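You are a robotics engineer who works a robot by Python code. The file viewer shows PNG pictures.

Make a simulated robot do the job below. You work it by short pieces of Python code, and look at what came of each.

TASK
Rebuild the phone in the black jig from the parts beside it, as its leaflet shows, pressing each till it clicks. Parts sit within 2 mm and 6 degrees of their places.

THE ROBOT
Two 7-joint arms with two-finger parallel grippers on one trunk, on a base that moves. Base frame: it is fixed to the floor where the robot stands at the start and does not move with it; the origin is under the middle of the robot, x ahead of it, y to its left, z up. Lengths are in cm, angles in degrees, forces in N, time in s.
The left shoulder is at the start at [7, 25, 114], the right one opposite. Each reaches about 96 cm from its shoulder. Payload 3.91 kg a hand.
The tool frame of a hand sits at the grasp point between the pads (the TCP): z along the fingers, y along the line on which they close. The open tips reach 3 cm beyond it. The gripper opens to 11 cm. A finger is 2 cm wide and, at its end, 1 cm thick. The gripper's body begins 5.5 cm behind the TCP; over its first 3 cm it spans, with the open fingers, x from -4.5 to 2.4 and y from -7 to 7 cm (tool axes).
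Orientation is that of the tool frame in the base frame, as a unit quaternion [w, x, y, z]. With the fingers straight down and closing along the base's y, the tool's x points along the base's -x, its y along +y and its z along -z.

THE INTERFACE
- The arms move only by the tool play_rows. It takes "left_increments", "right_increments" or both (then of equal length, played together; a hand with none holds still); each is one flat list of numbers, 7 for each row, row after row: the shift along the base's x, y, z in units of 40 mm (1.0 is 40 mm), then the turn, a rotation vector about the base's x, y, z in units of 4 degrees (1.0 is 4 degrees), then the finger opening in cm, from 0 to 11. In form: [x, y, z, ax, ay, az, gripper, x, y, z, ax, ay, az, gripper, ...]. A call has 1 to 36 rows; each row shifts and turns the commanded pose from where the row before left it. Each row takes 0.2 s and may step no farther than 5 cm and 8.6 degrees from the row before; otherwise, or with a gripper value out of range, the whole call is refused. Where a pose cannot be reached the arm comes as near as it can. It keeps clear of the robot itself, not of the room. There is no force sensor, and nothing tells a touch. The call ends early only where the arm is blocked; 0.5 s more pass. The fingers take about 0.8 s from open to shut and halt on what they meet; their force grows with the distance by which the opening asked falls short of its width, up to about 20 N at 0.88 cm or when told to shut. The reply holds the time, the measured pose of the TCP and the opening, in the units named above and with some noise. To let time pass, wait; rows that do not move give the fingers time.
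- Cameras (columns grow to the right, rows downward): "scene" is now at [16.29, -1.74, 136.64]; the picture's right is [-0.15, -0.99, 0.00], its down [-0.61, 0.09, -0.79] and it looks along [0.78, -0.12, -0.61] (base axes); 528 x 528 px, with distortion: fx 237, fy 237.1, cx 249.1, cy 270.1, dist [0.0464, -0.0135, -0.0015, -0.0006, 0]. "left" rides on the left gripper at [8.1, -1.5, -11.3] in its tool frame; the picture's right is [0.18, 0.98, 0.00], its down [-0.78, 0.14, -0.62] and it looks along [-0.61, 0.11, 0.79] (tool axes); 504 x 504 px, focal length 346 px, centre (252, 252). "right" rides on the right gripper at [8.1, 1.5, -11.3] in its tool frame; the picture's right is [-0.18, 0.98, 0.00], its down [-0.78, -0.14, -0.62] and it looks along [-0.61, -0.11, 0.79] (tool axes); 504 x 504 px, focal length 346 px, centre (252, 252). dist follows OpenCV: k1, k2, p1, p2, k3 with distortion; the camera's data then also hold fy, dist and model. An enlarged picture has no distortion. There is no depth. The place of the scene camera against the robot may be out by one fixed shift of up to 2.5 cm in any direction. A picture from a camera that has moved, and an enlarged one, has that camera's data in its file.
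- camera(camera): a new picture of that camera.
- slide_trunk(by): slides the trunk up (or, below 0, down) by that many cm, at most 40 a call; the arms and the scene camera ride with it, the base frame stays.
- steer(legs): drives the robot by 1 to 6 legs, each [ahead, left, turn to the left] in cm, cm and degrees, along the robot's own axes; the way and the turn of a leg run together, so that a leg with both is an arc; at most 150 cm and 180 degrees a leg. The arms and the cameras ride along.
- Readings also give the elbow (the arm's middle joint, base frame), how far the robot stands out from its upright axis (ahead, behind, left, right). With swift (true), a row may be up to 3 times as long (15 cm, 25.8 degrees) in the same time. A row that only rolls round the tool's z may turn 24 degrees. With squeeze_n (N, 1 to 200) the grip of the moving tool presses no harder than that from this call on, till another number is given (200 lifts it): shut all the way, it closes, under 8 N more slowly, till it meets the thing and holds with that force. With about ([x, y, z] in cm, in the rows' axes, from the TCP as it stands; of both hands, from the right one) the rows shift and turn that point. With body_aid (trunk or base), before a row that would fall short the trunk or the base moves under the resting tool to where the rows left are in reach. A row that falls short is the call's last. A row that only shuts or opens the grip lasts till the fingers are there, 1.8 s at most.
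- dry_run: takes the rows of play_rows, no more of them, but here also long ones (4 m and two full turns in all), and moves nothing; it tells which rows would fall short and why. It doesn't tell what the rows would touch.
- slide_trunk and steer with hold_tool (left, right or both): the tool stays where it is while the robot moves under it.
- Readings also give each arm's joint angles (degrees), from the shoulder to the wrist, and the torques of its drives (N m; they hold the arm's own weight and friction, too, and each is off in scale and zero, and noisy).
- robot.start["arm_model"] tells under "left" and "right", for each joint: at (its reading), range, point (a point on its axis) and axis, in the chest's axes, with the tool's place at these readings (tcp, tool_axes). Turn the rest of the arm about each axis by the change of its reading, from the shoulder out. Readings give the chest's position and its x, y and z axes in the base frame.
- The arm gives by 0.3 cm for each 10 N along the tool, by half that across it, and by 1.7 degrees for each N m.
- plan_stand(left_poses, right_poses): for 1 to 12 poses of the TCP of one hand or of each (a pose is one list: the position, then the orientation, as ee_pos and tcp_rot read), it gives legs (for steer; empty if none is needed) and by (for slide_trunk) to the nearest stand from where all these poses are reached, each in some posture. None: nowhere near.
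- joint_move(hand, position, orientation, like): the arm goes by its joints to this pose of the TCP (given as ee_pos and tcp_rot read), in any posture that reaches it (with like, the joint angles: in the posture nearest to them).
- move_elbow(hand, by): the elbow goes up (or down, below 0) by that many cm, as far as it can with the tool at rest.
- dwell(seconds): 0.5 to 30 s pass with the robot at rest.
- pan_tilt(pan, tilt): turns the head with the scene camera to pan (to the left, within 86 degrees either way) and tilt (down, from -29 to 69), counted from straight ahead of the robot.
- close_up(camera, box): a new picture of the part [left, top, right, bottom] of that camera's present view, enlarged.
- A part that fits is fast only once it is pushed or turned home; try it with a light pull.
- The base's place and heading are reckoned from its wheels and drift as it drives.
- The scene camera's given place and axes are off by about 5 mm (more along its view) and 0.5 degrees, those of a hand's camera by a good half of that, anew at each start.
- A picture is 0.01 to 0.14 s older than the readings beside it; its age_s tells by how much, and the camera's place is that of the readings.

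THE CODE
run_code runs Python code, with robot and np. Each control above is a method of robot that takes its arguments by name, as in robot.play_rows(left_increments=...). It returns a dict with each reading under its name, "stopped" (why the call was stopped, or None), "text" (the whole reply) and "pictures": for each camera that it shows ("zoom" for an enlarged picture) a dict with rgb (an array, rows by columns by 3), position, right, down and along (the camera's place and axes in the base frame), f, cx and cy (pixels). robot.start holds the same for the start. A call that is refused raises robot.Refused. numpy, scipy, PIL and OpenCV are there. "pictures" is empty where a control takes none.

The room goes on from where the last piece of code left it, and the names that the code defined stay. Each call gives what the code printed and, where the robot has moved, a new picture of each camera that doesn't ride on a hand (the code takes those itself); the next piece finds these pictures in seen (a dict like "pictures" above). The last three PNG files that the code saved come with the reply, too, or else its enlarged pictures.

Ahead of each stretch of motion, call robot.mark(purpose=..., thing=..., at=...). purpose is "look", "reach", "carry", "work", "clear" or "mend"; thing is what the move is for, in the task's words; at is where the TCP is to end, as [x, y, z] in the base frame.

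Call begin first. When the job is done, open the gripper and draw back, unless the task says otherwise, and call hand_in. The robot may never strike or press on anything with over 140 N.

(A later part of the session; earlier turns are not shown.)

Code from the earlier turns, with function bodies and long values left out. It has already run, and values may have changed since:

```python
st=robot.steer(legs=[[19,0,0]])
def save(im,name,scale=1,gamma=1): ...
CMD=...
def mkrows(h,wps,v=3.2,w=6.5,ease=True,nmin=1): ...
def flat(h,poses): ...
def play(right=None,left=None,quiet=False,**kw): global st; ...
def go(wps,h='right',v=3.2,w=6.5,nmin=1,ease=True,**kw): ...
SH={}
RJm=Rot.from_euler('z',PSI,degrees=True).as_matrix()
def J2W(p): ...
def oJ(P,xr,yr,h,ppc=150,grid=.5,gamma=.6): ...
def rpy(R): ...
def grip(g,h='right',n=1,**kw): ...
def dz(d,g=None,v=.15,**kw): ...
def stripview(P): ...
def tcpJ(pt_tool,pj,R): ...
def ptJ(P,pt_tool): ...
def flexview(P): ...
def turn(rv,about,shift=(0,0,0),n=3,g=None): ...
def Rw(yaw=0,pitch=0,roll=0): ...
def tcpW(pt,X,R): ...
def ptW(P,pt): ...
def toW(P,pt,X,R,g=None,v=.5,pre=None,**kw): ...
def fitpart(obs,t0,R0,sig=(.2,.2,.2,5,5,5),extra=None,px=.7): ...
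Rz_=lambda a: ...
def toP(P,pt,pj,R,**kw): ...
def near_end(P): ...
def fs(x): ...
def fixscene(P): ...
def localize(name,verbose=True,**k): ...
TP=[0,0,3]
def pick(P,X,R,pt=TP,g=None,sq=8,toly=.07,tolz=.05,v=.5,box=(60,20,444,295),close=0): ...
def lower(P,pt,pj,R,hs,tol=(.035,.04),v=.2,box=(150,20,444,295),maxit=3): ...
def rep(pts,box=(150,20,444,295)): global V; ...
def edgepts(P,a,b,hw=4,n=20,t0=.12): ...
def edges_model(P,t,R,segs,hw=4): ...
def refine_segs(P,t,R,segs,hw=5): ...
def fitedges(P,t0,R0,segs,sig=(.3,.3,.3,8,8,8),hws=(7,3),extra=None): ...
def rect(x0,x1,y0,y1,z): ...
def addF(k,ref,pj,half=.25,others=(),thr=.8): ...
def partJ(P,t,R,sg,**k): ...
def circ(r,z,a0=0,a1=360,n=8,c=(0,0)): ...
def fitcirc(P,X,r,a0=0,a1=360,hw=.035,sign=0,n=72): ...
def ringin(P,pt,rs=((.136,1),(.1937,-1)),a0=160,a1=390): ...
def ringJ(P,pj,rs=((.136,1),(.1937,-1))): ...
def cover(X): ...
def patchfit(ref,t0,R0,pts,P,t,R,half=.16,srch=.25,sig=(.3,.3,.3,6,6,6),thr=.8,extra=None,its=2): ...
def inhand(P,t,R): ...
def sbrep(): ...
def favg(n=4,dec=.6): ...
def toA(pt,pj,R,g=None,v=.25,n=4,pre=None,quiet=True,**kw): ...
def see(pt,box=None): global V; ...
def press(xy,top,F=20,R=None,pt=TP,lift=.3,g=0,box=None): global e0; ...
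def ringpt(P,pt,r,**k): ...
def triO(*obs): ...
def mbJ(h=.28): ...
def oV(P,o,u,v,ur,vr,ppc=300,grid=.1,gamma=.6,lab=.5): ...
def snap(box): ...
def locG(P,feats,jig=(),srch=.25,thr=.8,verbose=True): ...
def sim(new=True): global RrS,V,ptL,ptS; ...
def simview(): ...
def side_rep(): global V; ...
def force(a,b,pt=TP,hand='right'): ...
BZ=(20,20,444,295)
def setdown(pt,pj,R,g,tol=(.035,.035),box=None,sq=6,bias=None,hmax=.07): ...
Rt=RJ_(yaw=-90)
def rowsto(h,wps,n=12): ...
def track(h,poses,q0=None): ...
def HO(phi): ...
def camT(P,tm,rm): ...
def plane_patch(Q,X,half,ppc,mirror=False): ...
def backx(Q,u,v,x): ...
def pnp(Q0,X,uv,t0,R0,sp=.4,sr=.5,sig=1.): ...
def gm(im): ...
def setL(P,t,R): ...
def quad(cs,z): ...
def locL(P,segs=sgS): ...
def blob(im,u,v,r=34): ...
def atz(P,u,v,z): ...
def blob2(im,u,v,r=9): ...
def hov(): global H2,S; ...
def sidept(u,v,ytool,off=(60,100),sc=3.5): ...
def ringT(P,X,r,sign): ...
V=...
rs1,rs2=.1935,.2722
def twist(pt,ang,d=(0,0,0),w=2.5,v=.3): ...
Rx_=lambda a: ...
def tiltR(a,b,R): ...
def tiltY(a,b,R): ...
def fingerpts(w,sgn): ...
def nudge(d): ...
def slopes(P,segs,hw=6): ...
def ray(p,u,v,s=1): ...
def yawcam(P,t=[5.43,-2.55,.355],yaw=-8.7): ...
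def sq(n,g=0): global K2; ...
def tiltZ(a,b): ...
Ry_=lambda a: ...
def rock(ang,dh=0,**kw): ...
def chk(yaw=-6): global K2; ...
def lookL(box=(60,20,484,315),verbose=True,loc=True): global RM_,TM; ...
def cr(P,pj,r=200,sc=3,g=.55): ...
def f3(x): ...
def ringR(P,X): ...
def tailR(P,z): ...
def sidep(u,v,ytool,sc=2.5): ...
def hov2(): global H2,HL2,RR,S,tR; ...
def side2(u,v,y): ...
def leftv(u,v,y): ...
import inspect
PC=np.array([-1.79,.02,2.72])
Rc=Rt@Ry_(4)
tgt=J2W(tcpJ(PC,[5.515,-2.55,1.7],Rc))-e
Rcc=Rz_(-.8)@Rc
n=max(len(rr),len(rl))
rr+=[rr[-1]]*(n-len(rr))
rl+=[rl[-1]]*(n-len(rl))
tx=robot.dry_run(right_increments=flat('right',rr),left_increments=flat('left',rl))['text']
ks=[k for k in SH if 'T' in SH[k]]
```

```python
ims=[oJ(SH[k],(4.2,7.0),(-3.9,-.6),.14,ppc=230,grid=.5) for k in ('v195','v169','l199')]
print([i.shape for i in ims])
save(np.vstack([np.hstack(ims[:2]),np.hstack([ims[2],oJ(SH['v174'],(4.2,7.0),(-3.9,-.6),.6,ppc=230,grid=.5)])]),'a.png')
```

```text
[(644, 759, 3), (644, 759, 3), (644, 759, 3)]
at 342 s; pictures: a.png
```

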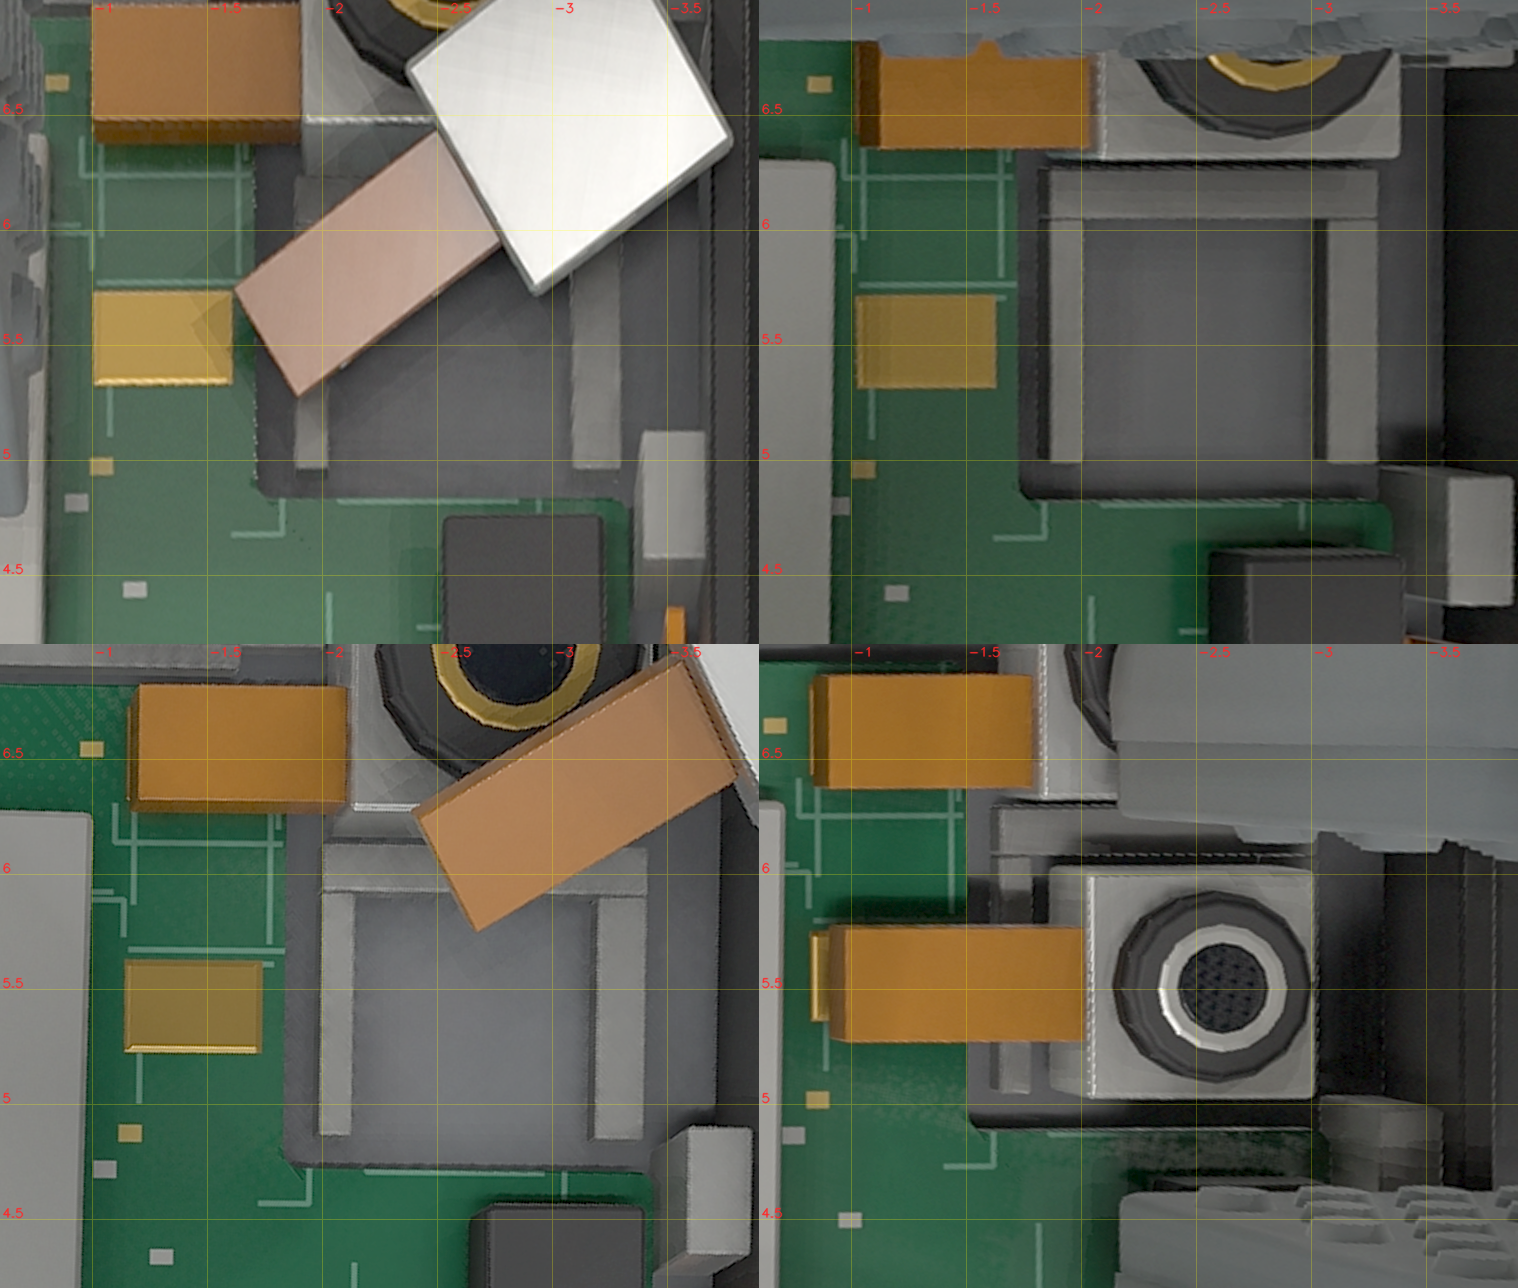

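```python
robot.mark(purpose='carry',thing='small rear camera',at=list(J2W(tcpJ(PC,[5.515,-2.55,.72],Rc)).round(1)))
toA(PC,[5.515,-2.55,.74],Rc,v=.3,n=1)
see(PC,BZ); print(ptJ(V,[-.28,0,3.115]),ptJ(V,[-1.03,.6,3.115]))
save(oJ(V,(3.5,8.2),(-3.9,1.3),.385,ppc=250,grid=.5),'a.png')
```

```text
t 343.4 [ 5.451 -2.574  0.696] [ -0.27   3.92 -90.13] e [-0.163  0.202  0.056]
[ 5.433 -1.041  0.405] [ 6.031 -1.79   0.351]
at 343 s; pictures: scene, a.png
```

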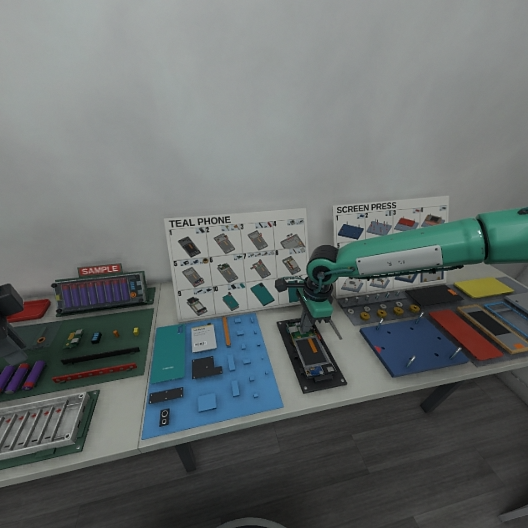

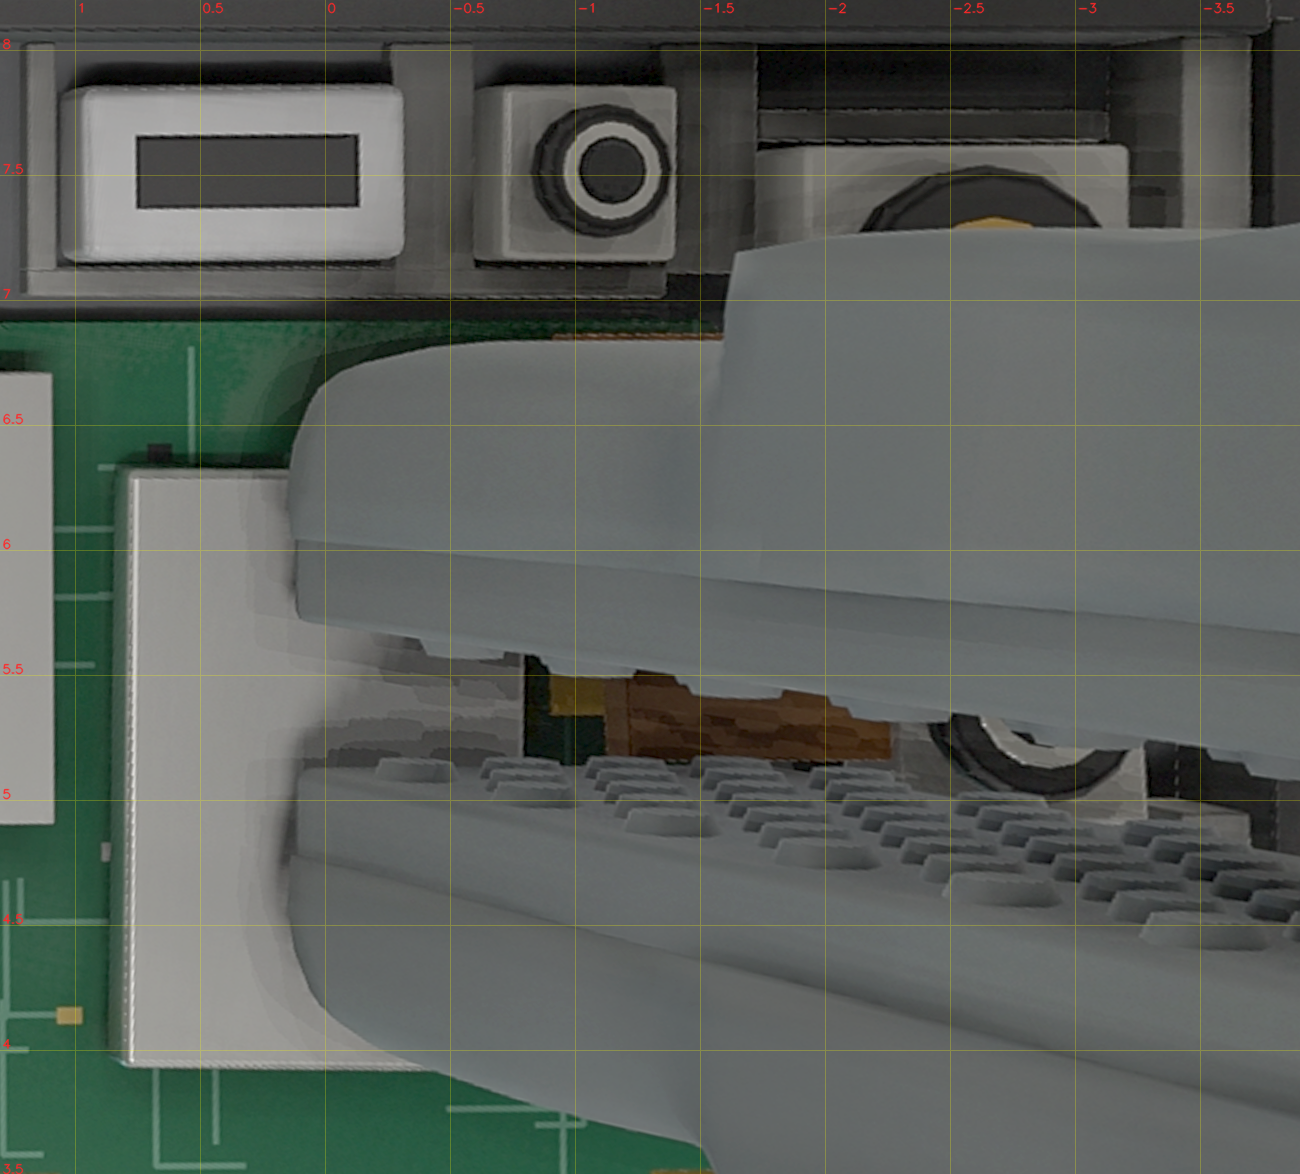

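```python
pj=np.array([5.515,-2.55,.69]); q=ptJ(V,PC)
for it in range(3):
    d=pj-q
    if abs(d[0])<.03 and abs(d[1])<.035 and abs(d[2])<.05: break
    go([(CMD['right'][0]+RJm@(d*[.8,.8,.6]),None,None)],quiet=True); q=see(PC,BZ)
d=pj-q
if abs(d[0])<.03 and abs(d[1])<.035 and abs(d[2])<.05:
    robot.mark(purpose='clear',thing='small rear camera',at=list(CMD['right'][0].round(1)))
    grip(1.0,squeeze_n=6,quiet=True); see(PC,BZ)
save(oJ(V,(4.3,7.0),(-3.7,-.5),.62,ppc=400,grid=.25),'a.png')
```

```text
t 343.7 [ 5.444 -2.57   0.702] [ -0.26   3.97 -90.11] e [-0.221  0.181  0.067]
t 344.1 [ 5.526 -2.636  0.733] [ -0.27   3.94 -90.11] e [-0.191  0.102  0.104]
t 344.5 [ 5.511 -2.605  0.679] [ -0.26   3.96 -90.14] e [-0.195  0.062  0.076]
at 344 s; pictures: scene, a.png
```

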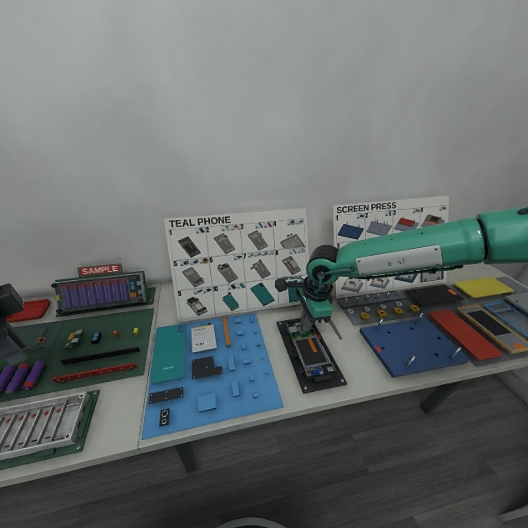

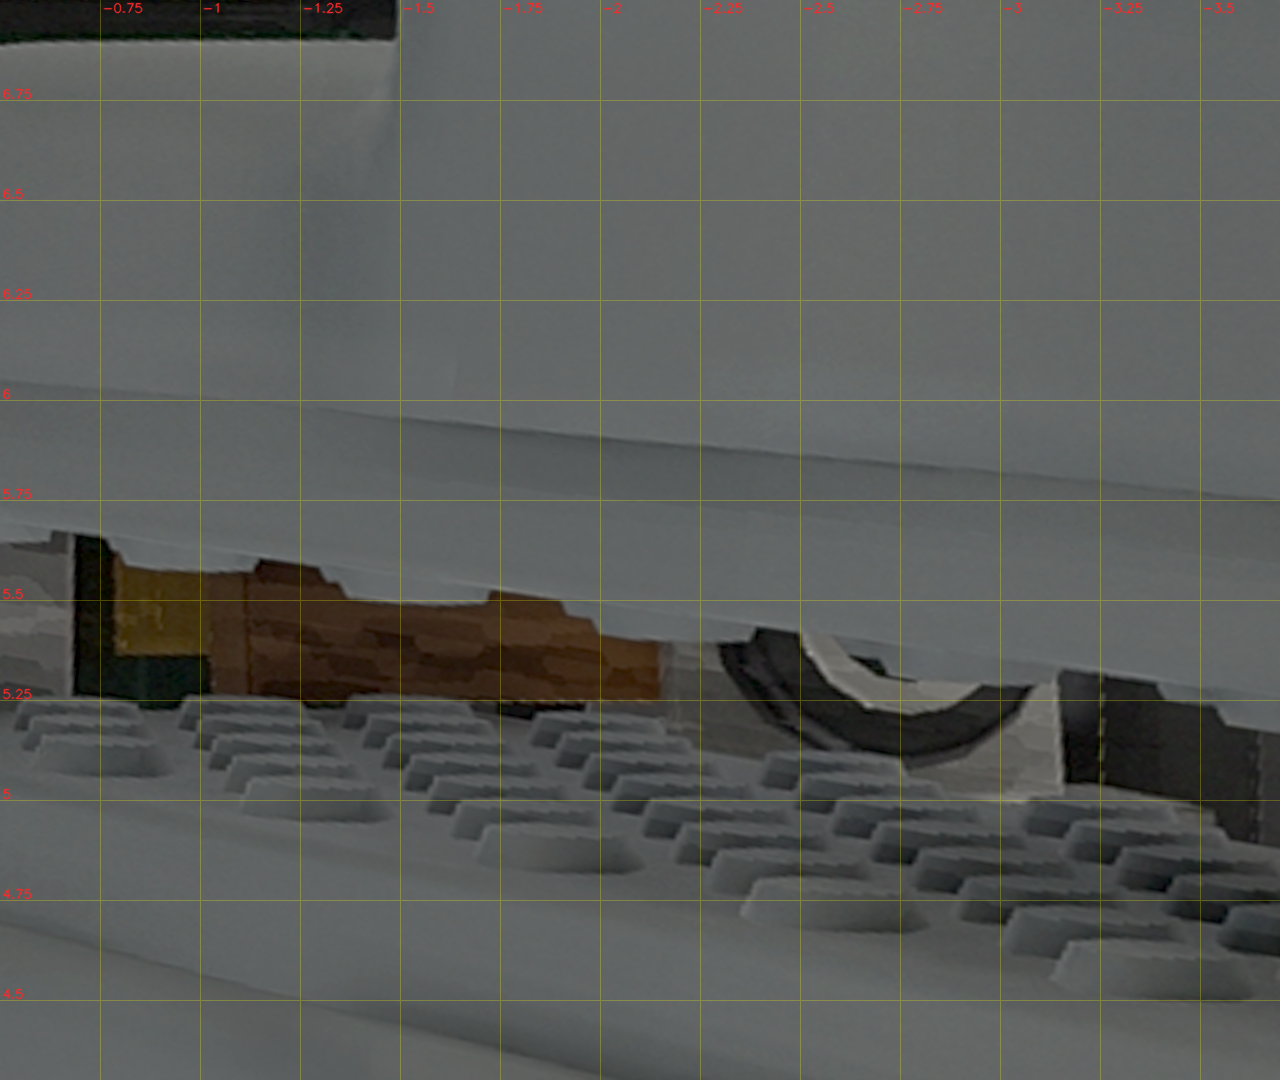

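```python
robot.mark(purpose='clear',thing='small rear camera',at=list(CMD['right'][0].round(1)))
p=CMD['right'][0]+RJm@[0,.03,0]
play(right=[(p,CMD['right'][1],0),(p,CMD['right'][1],1.0)],squeeze_n=6,quiet=True); see(PC,BZ)
save(oJ(V,(4.3,7.0),(-3.7,-.5),.62,ppc=400,grid=.25),'a.png')
```

```text
t 345.6 [ 5.54  -2.572  0.69 ] [ -0.11   3.74 -90.44] e [-0.166  0.079  0.081]
at 346 s; pictures: scene, a.png
```

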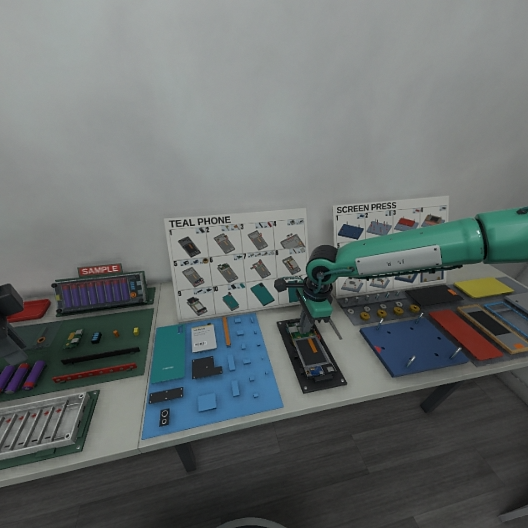

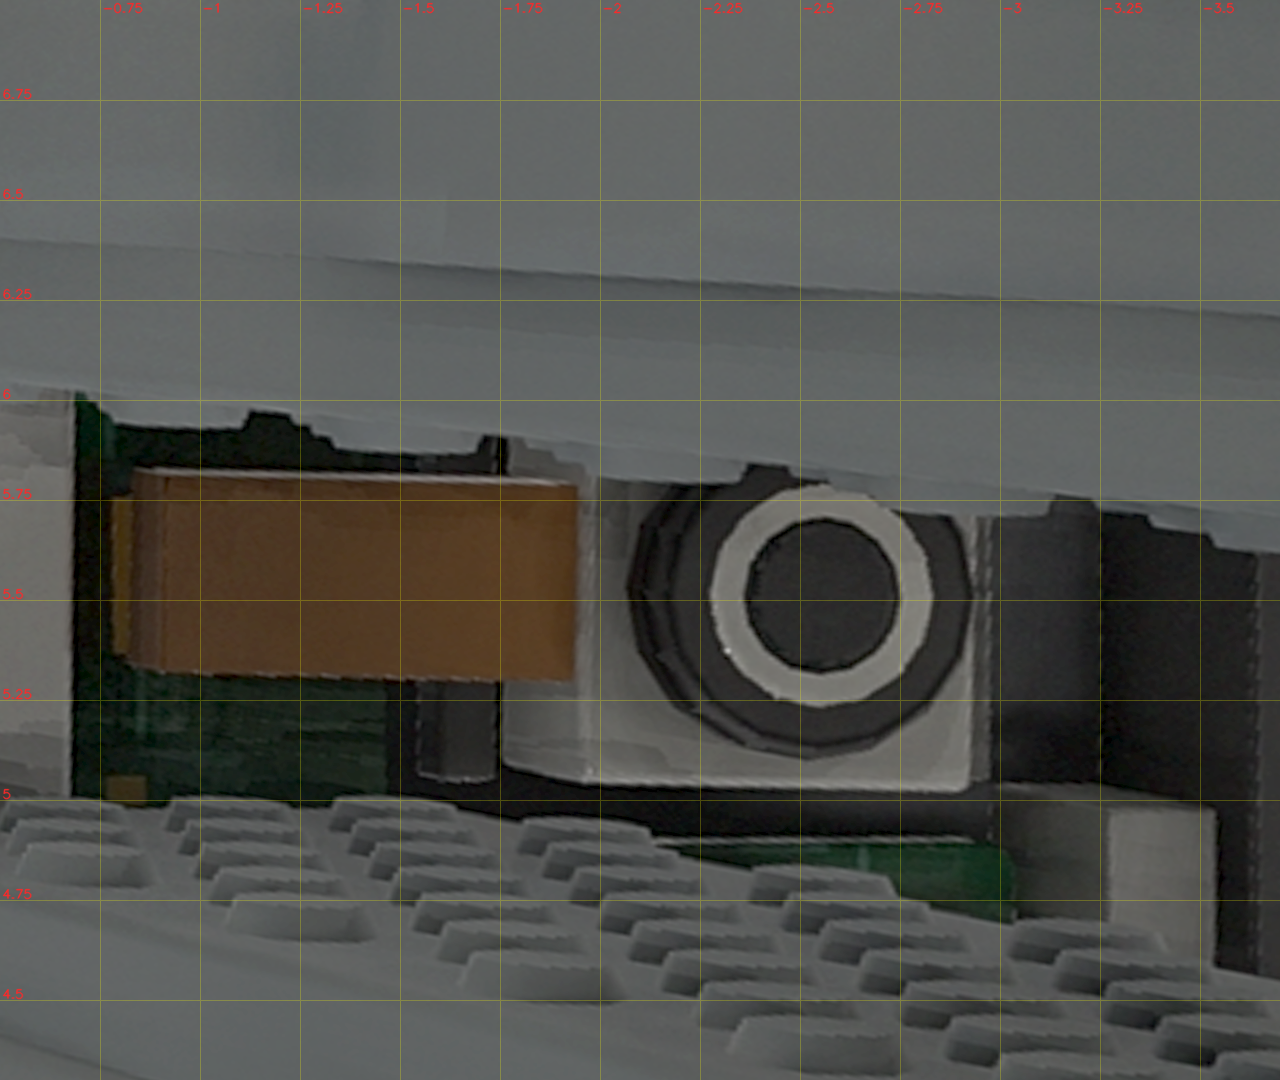

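```python
ringJ(V,[5.515,-2.555,.62],((rs1,1),(rs2,-1)))
yawcam(V,[5.53,-2.55,.46],-1)
save(oJ(V,(4.8,6.2),(-3.3,-.8),.46,ppc=500,grid=.25),'a.png')
```

```text
ring [ 5.51  -2.555  0.62 ] [ 5.52  -2.494  0.721] 0.0008
ring [ 5.51  -2.553  0.62 ] [ 5.523 -2.469  0.757] 0.0018
edges d [ 0.101  0.859  1.329  0.014  1.898 -0.369] sd [0.002 0.017 0.026 0.3   0.748 0.218] res 0.83
part J [ 5.673 -1.697  1.789] [ 0.1  1.9 -1.4]
at 346 s; pictures: a.png
```

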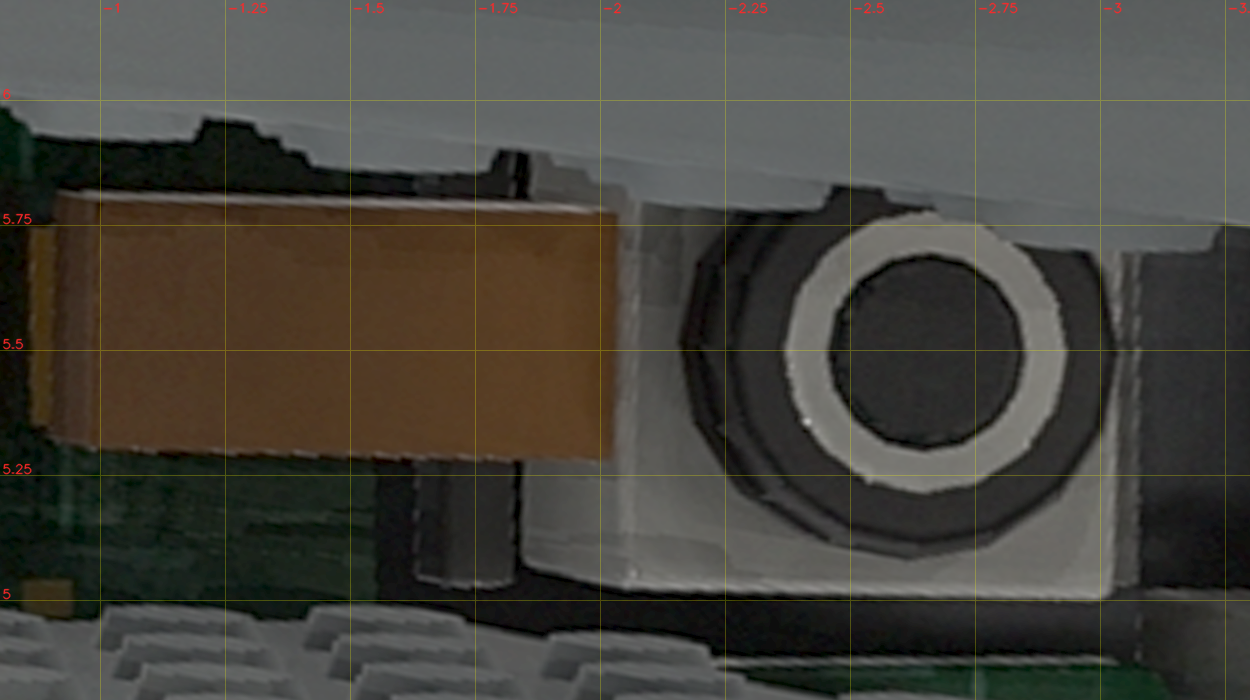

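```python
FP=np.array([-.38,.75+.40,3.]); e,Re=favg(4); e0=e[2]
up=J2W(tcpJ(FP,[5.52,-2.53,1.22],Rt))-e; p0=CMD['right'][0]
robot.mark(purpose='work',thing='small rear camera',at=list((up-[0,0,.8]).round(1)))
go([([p0[0],p0[1],p0[2]+.55],None,None),([p0[0],p0[1],up[2]+.1],None,1.5),(up,Re.T@Rt,1.5)],v=.7,quiet=True,squeeze_n=20)
see(FP,BZ); print(st['right_width'])
save(oJ(V,(4.0,7.0),(-3.8,-.5),.46,ppc=400,grid=.25),'a.png')
```

```text
t 347.2 [ 5.603 -2.526  1.159] [ -0.24   0.21 -89.93] e [-0.089  0.085  0.027]
1.53
at 347 s; pictures: scene, a.png
```

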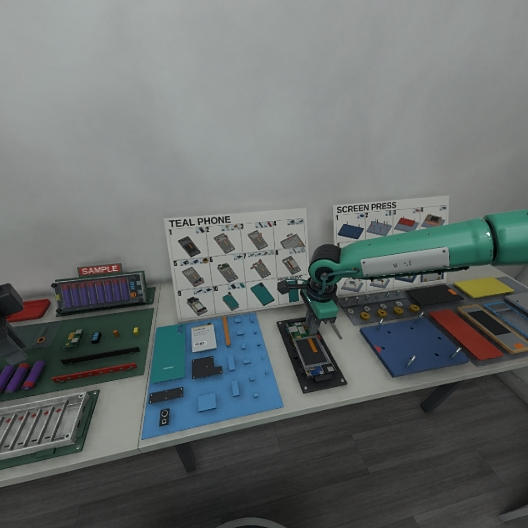

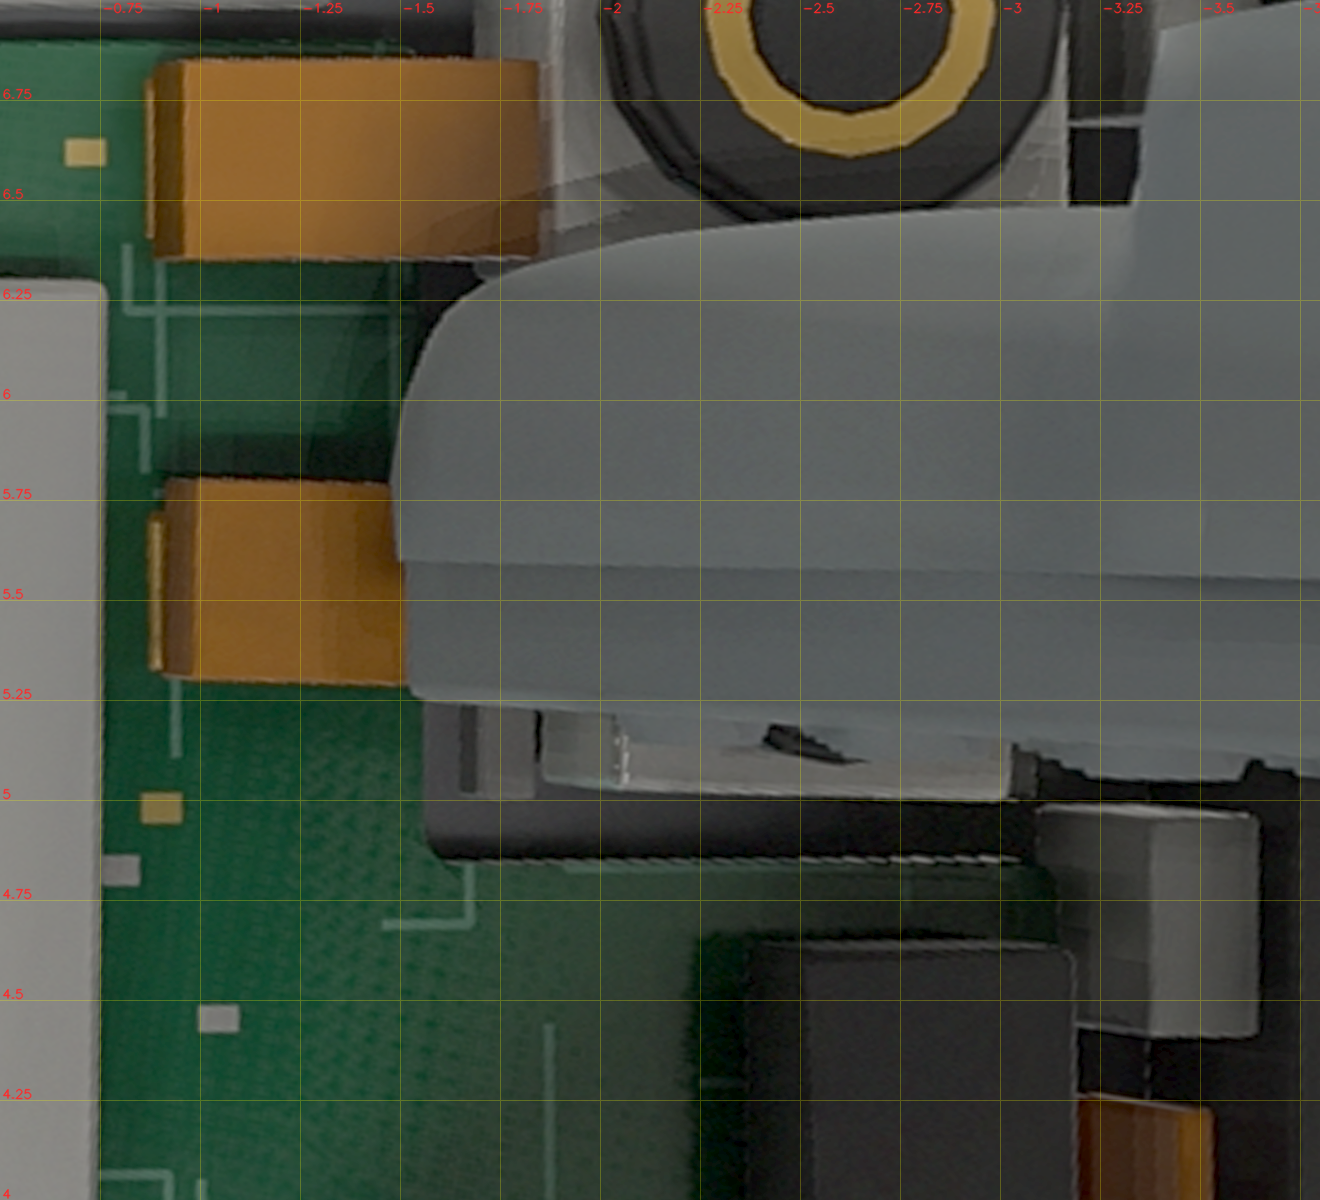

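```python
e0=favg(3)[0][2]
p=CMD['right'][0]+RJm@[-.08,0,0]
go([(p+[0,0,-.15],None,None),(p+[0,0,-.42-.24],None,None)],v=.28,quiet=True); rep([FP],BZ)
save(oJ(V,(4.0,7.0),(-3.8,-.5),.40,ppc=400,grid=.25),'a.png')
```

```text
348.2 F 3.3 [ 5.508 -2.45   0.625] [ -0.18   0.18 -89.95] [19.17, -1.24, 7.94, 0.01, -0.08, 0.05, 0.09]
at 348 s; pictures: scene, a.png
```

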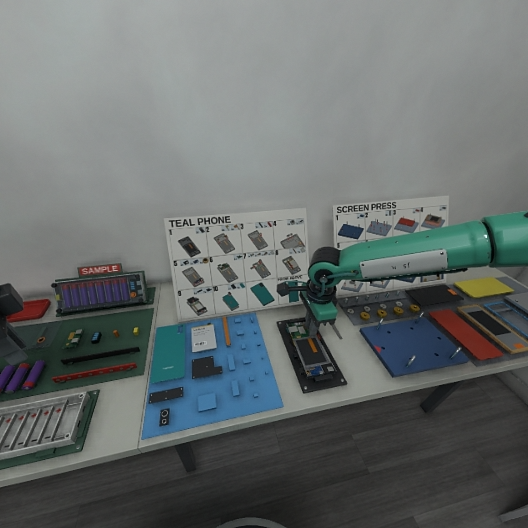

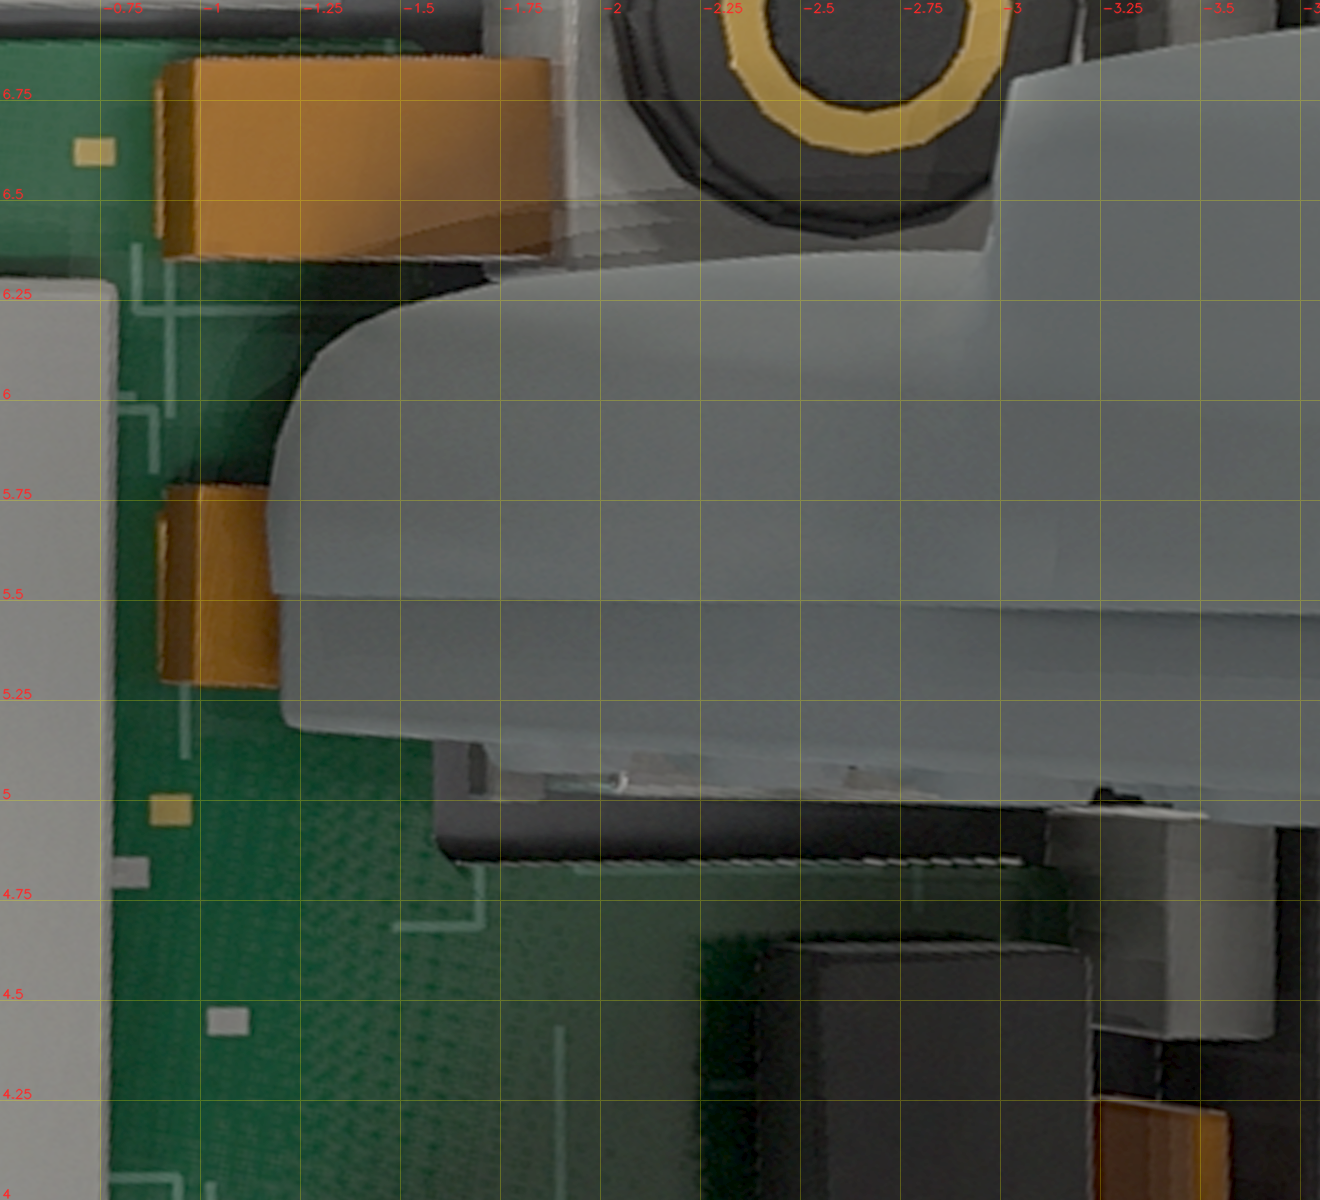

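```python
dz(-.5,v=.28,quiet=True); rep([FP],BZ)
save(oJ(V,(4.0,7.0),(-3.8,-.5),.40,ppc=400,grid=.25),'a.png')
```

```text
349.2 F 18.4 [ 5.533 -2.458  0.59 ] [  0.29  -0.03 -89.97] [15.39, -1.8, 5.1, 0.47, 0.01, -0.34, 0.09]
at 349 s; pictures: scene, a.png
```

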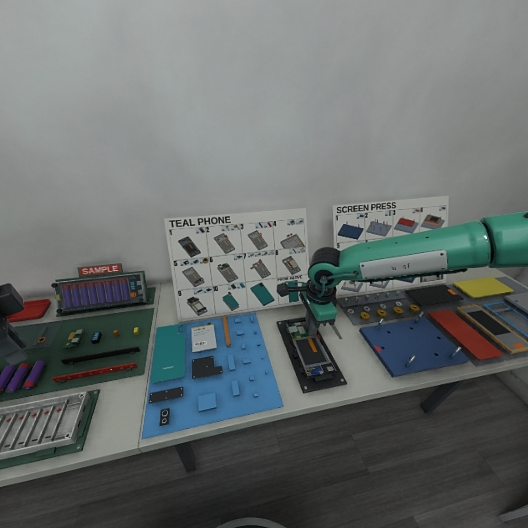

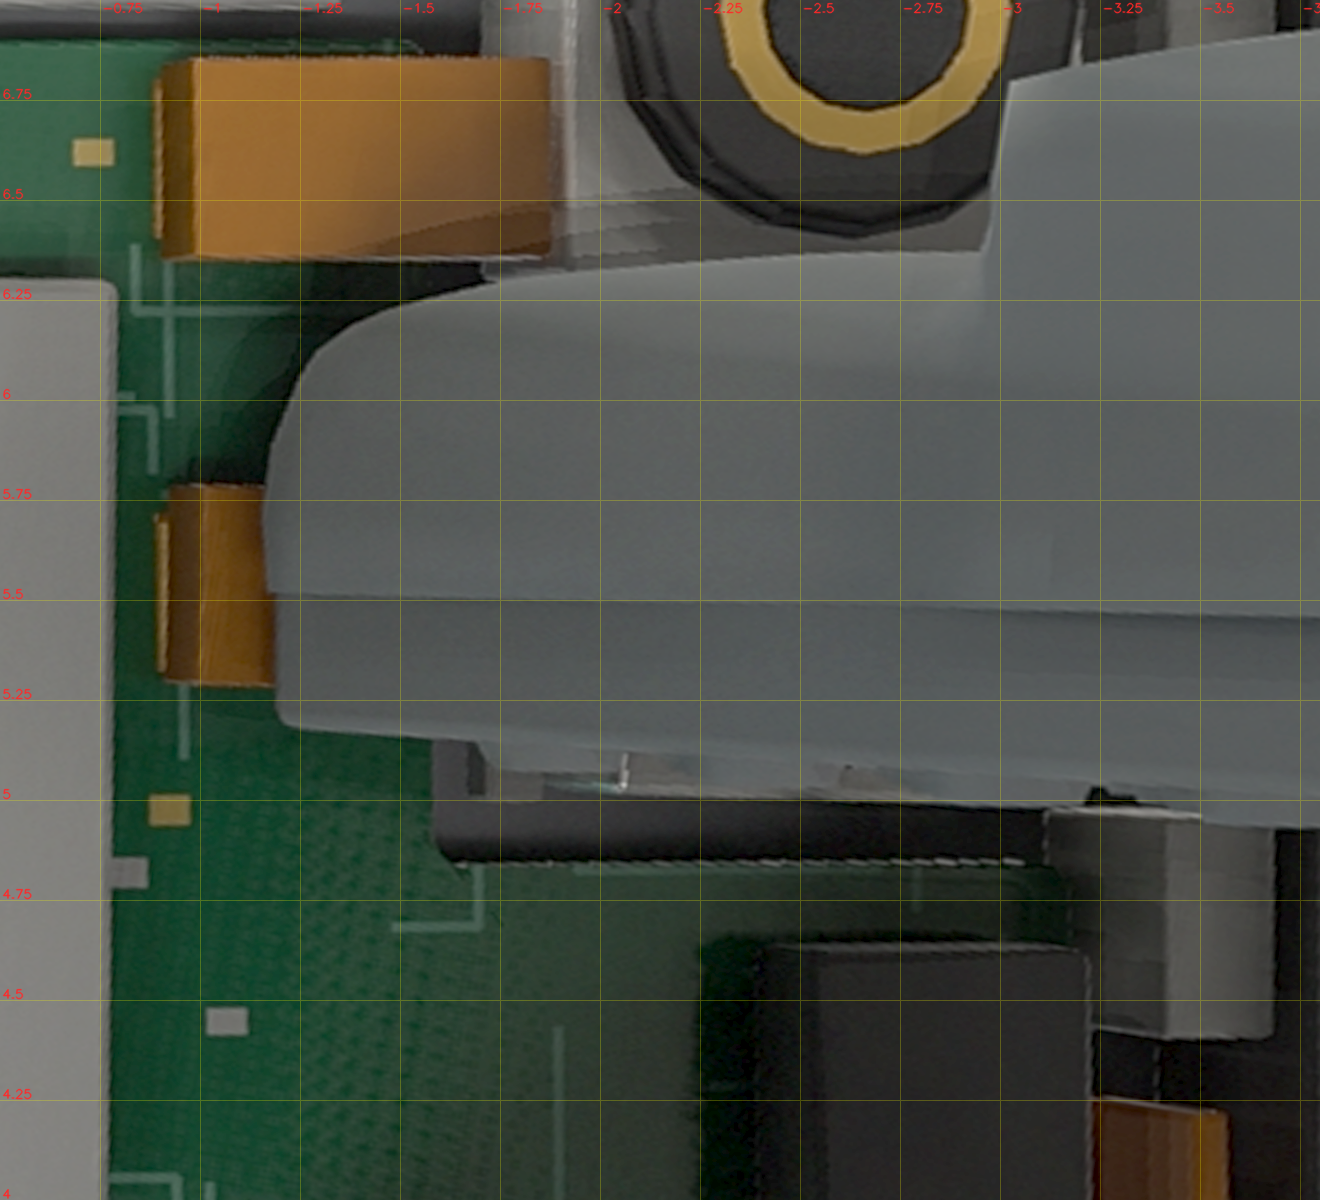

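```python
for k in ks:
    P=SH[k]; q=ptJ(P,TP)
    if abs(q[0]-1.7)<1.5 and abs(q[1])>1 and abs(q[1])<5 and q[2]<3: print(k,q.round(2),rpy(RJm.T@P['T'][1]),P.get('w'))
save(np.vstack([oJ(SH['v200'],(-2.5,7.5),(3.0,6.6),-.65,ppc=110,grid=.5).transpose(1,0,2)[:,::-1],oJ(SH['v200'],(-2.5,7.5),(3.0,6.6),-1.03,ppc=110,grid=.5).transpose(1,0,2)[:,::-1]]),'a.png',scale=1.6)
save(np.hstack([oJ(SH[k],(1.0,3.4),(3.3,4.6),-.65,ppc=450,grid=.25,gamma=.45) for k in ('v200',V['name'])]),'b.png')
```

```text
v3 [1.71 3.45 1.18] [0.06 0.1  0.07] 0.03
v4 [1.69 3.55 0.48] [0.04 0.15 0.02] 0.03
v5 [1.68 3.54 0.26] [ 0.06  0.08 -0.09] 0.03
v6 [1.69 3.53 0.26] [ 6.14 -0.   -0.08] 0.04
v7 [1.65 3.54 0.31] [ 0.38 -0.36 -0.18] 0.01
v8 [1.65 3.5  0.5 ] [ 0.43 -0.41 -0.19] 0.01
v9 [1.7  3.59 0.42] [-0.03  0.25 -0.33] 0.01
v10 [1.69 3.57 0.27] [ 0.02  0.2  -0.31] 0.01
v11 [1.7  3.56 0.27] [ 0.18  0.11 -0.32] 0.01
v12 [1.68 3.56 0.39] [-0.    0.18 -0.33] 0.01
v13 [1.78 3.7  0.14] [-0.4   3.68  0.41] 1.03
v14 [1.63 3.66 0.32] [-0.25  0.31  0.51] 1.02
v20 [1.76 1.84 0.89] [ 5.79  0.01 -0.14] 3.04
v21 [1.64 1.93 0.31] [5.22 0.1  0.27] 3.06
v22 [1.67 1.91 0.28] [ 5.9  -0.06  0.2 ] 3.02
v23 [1.62 3.56 0.27] [ 0.19  0.11 -0.51] 0.86
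v24 [1.62 3.54 0.3 ] [ 0.19  0.14 -1.09] 0.0
v25 [1.62 3.54 0.3 ] [-0.75  0.18 -1.11] 0.0
v29 [ 2.53 -3.54  1.34] [  0.03 -20.15   0.08] 0.06
v30 [ 2.56 -3.47  0.88] [  0.05 -20.12   0.03] 0.06
v31 [ 2.61 -3.53  0.71] [  0.05 -20.16  -0.07] 0.06
v32 [ 2.58 -3.54  0.62] [ -0.03 -20.26  -0.08] 0.06
v33 [ 2.67 -3.54  0.56] [  0.01 -20.35   0.25] 0.92
v45 [1.75 3.74 1.24] [0.31 0.01 0.19] 0.27
v46 [1.73 3.76 1.  ] [-0.05  0.09  0.17] 0.27
v47 [1.75 3.77 0.79] [-0.17 -0.28 -0.33] 0.27
v48 [1.74 3.76 0.56] [ 0.22 -0.09 -0.04] 0.27
v49 [1.73 3.76 0.55] [ 0.86 -0.1  -0.04] 0.27
v50 [1.73 3.76 0.55] [ 3.96 -0.19 -0.02] 0.27
v51 [1.73 3.76 0.55] [ 0.81 -0.08 -0.07] 0.27
v52 [1.77 3.83 0.45] [-0.27  0.21  0.21] 0.69
v53 [1.68 1.01 0.73] [ 4.79 -0.01  0.21] 5.06
v54 [1.68 1.07 0.46] [ 6.1  -0.1   0.22] 5.05
v55 [1.67 1.07 0.36] [ 4.75 -0.04  0.18] 5.05
v56 [1.67 1.07 0.35] [ 4.69 -0.05  0.17] 5.05
v61 [ 2.2  -3.73  1.21] [ 0.11 -0.78  0.08] 0.22
v62 [ 2.11 -3.7   1.02] [-0.03 -1.21  0.08] 0.22
v63 [ 2.13 -3.74  0.82] [ 0.05 -0.68  0.06] 0.22
v64 [ 2.17 -3.76  0.67] [ 0.05 -0.67  0.08] 0.22
v65 [ 2.13 -3.77  0.59] [ 0.07 -0.61  0.1 ] 0.68
v68 [ 2.99 -1.01  1.74] [ -4.71 -17.94   1.89] 4.89
at 349 s; pictures: a.png, b.png
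```

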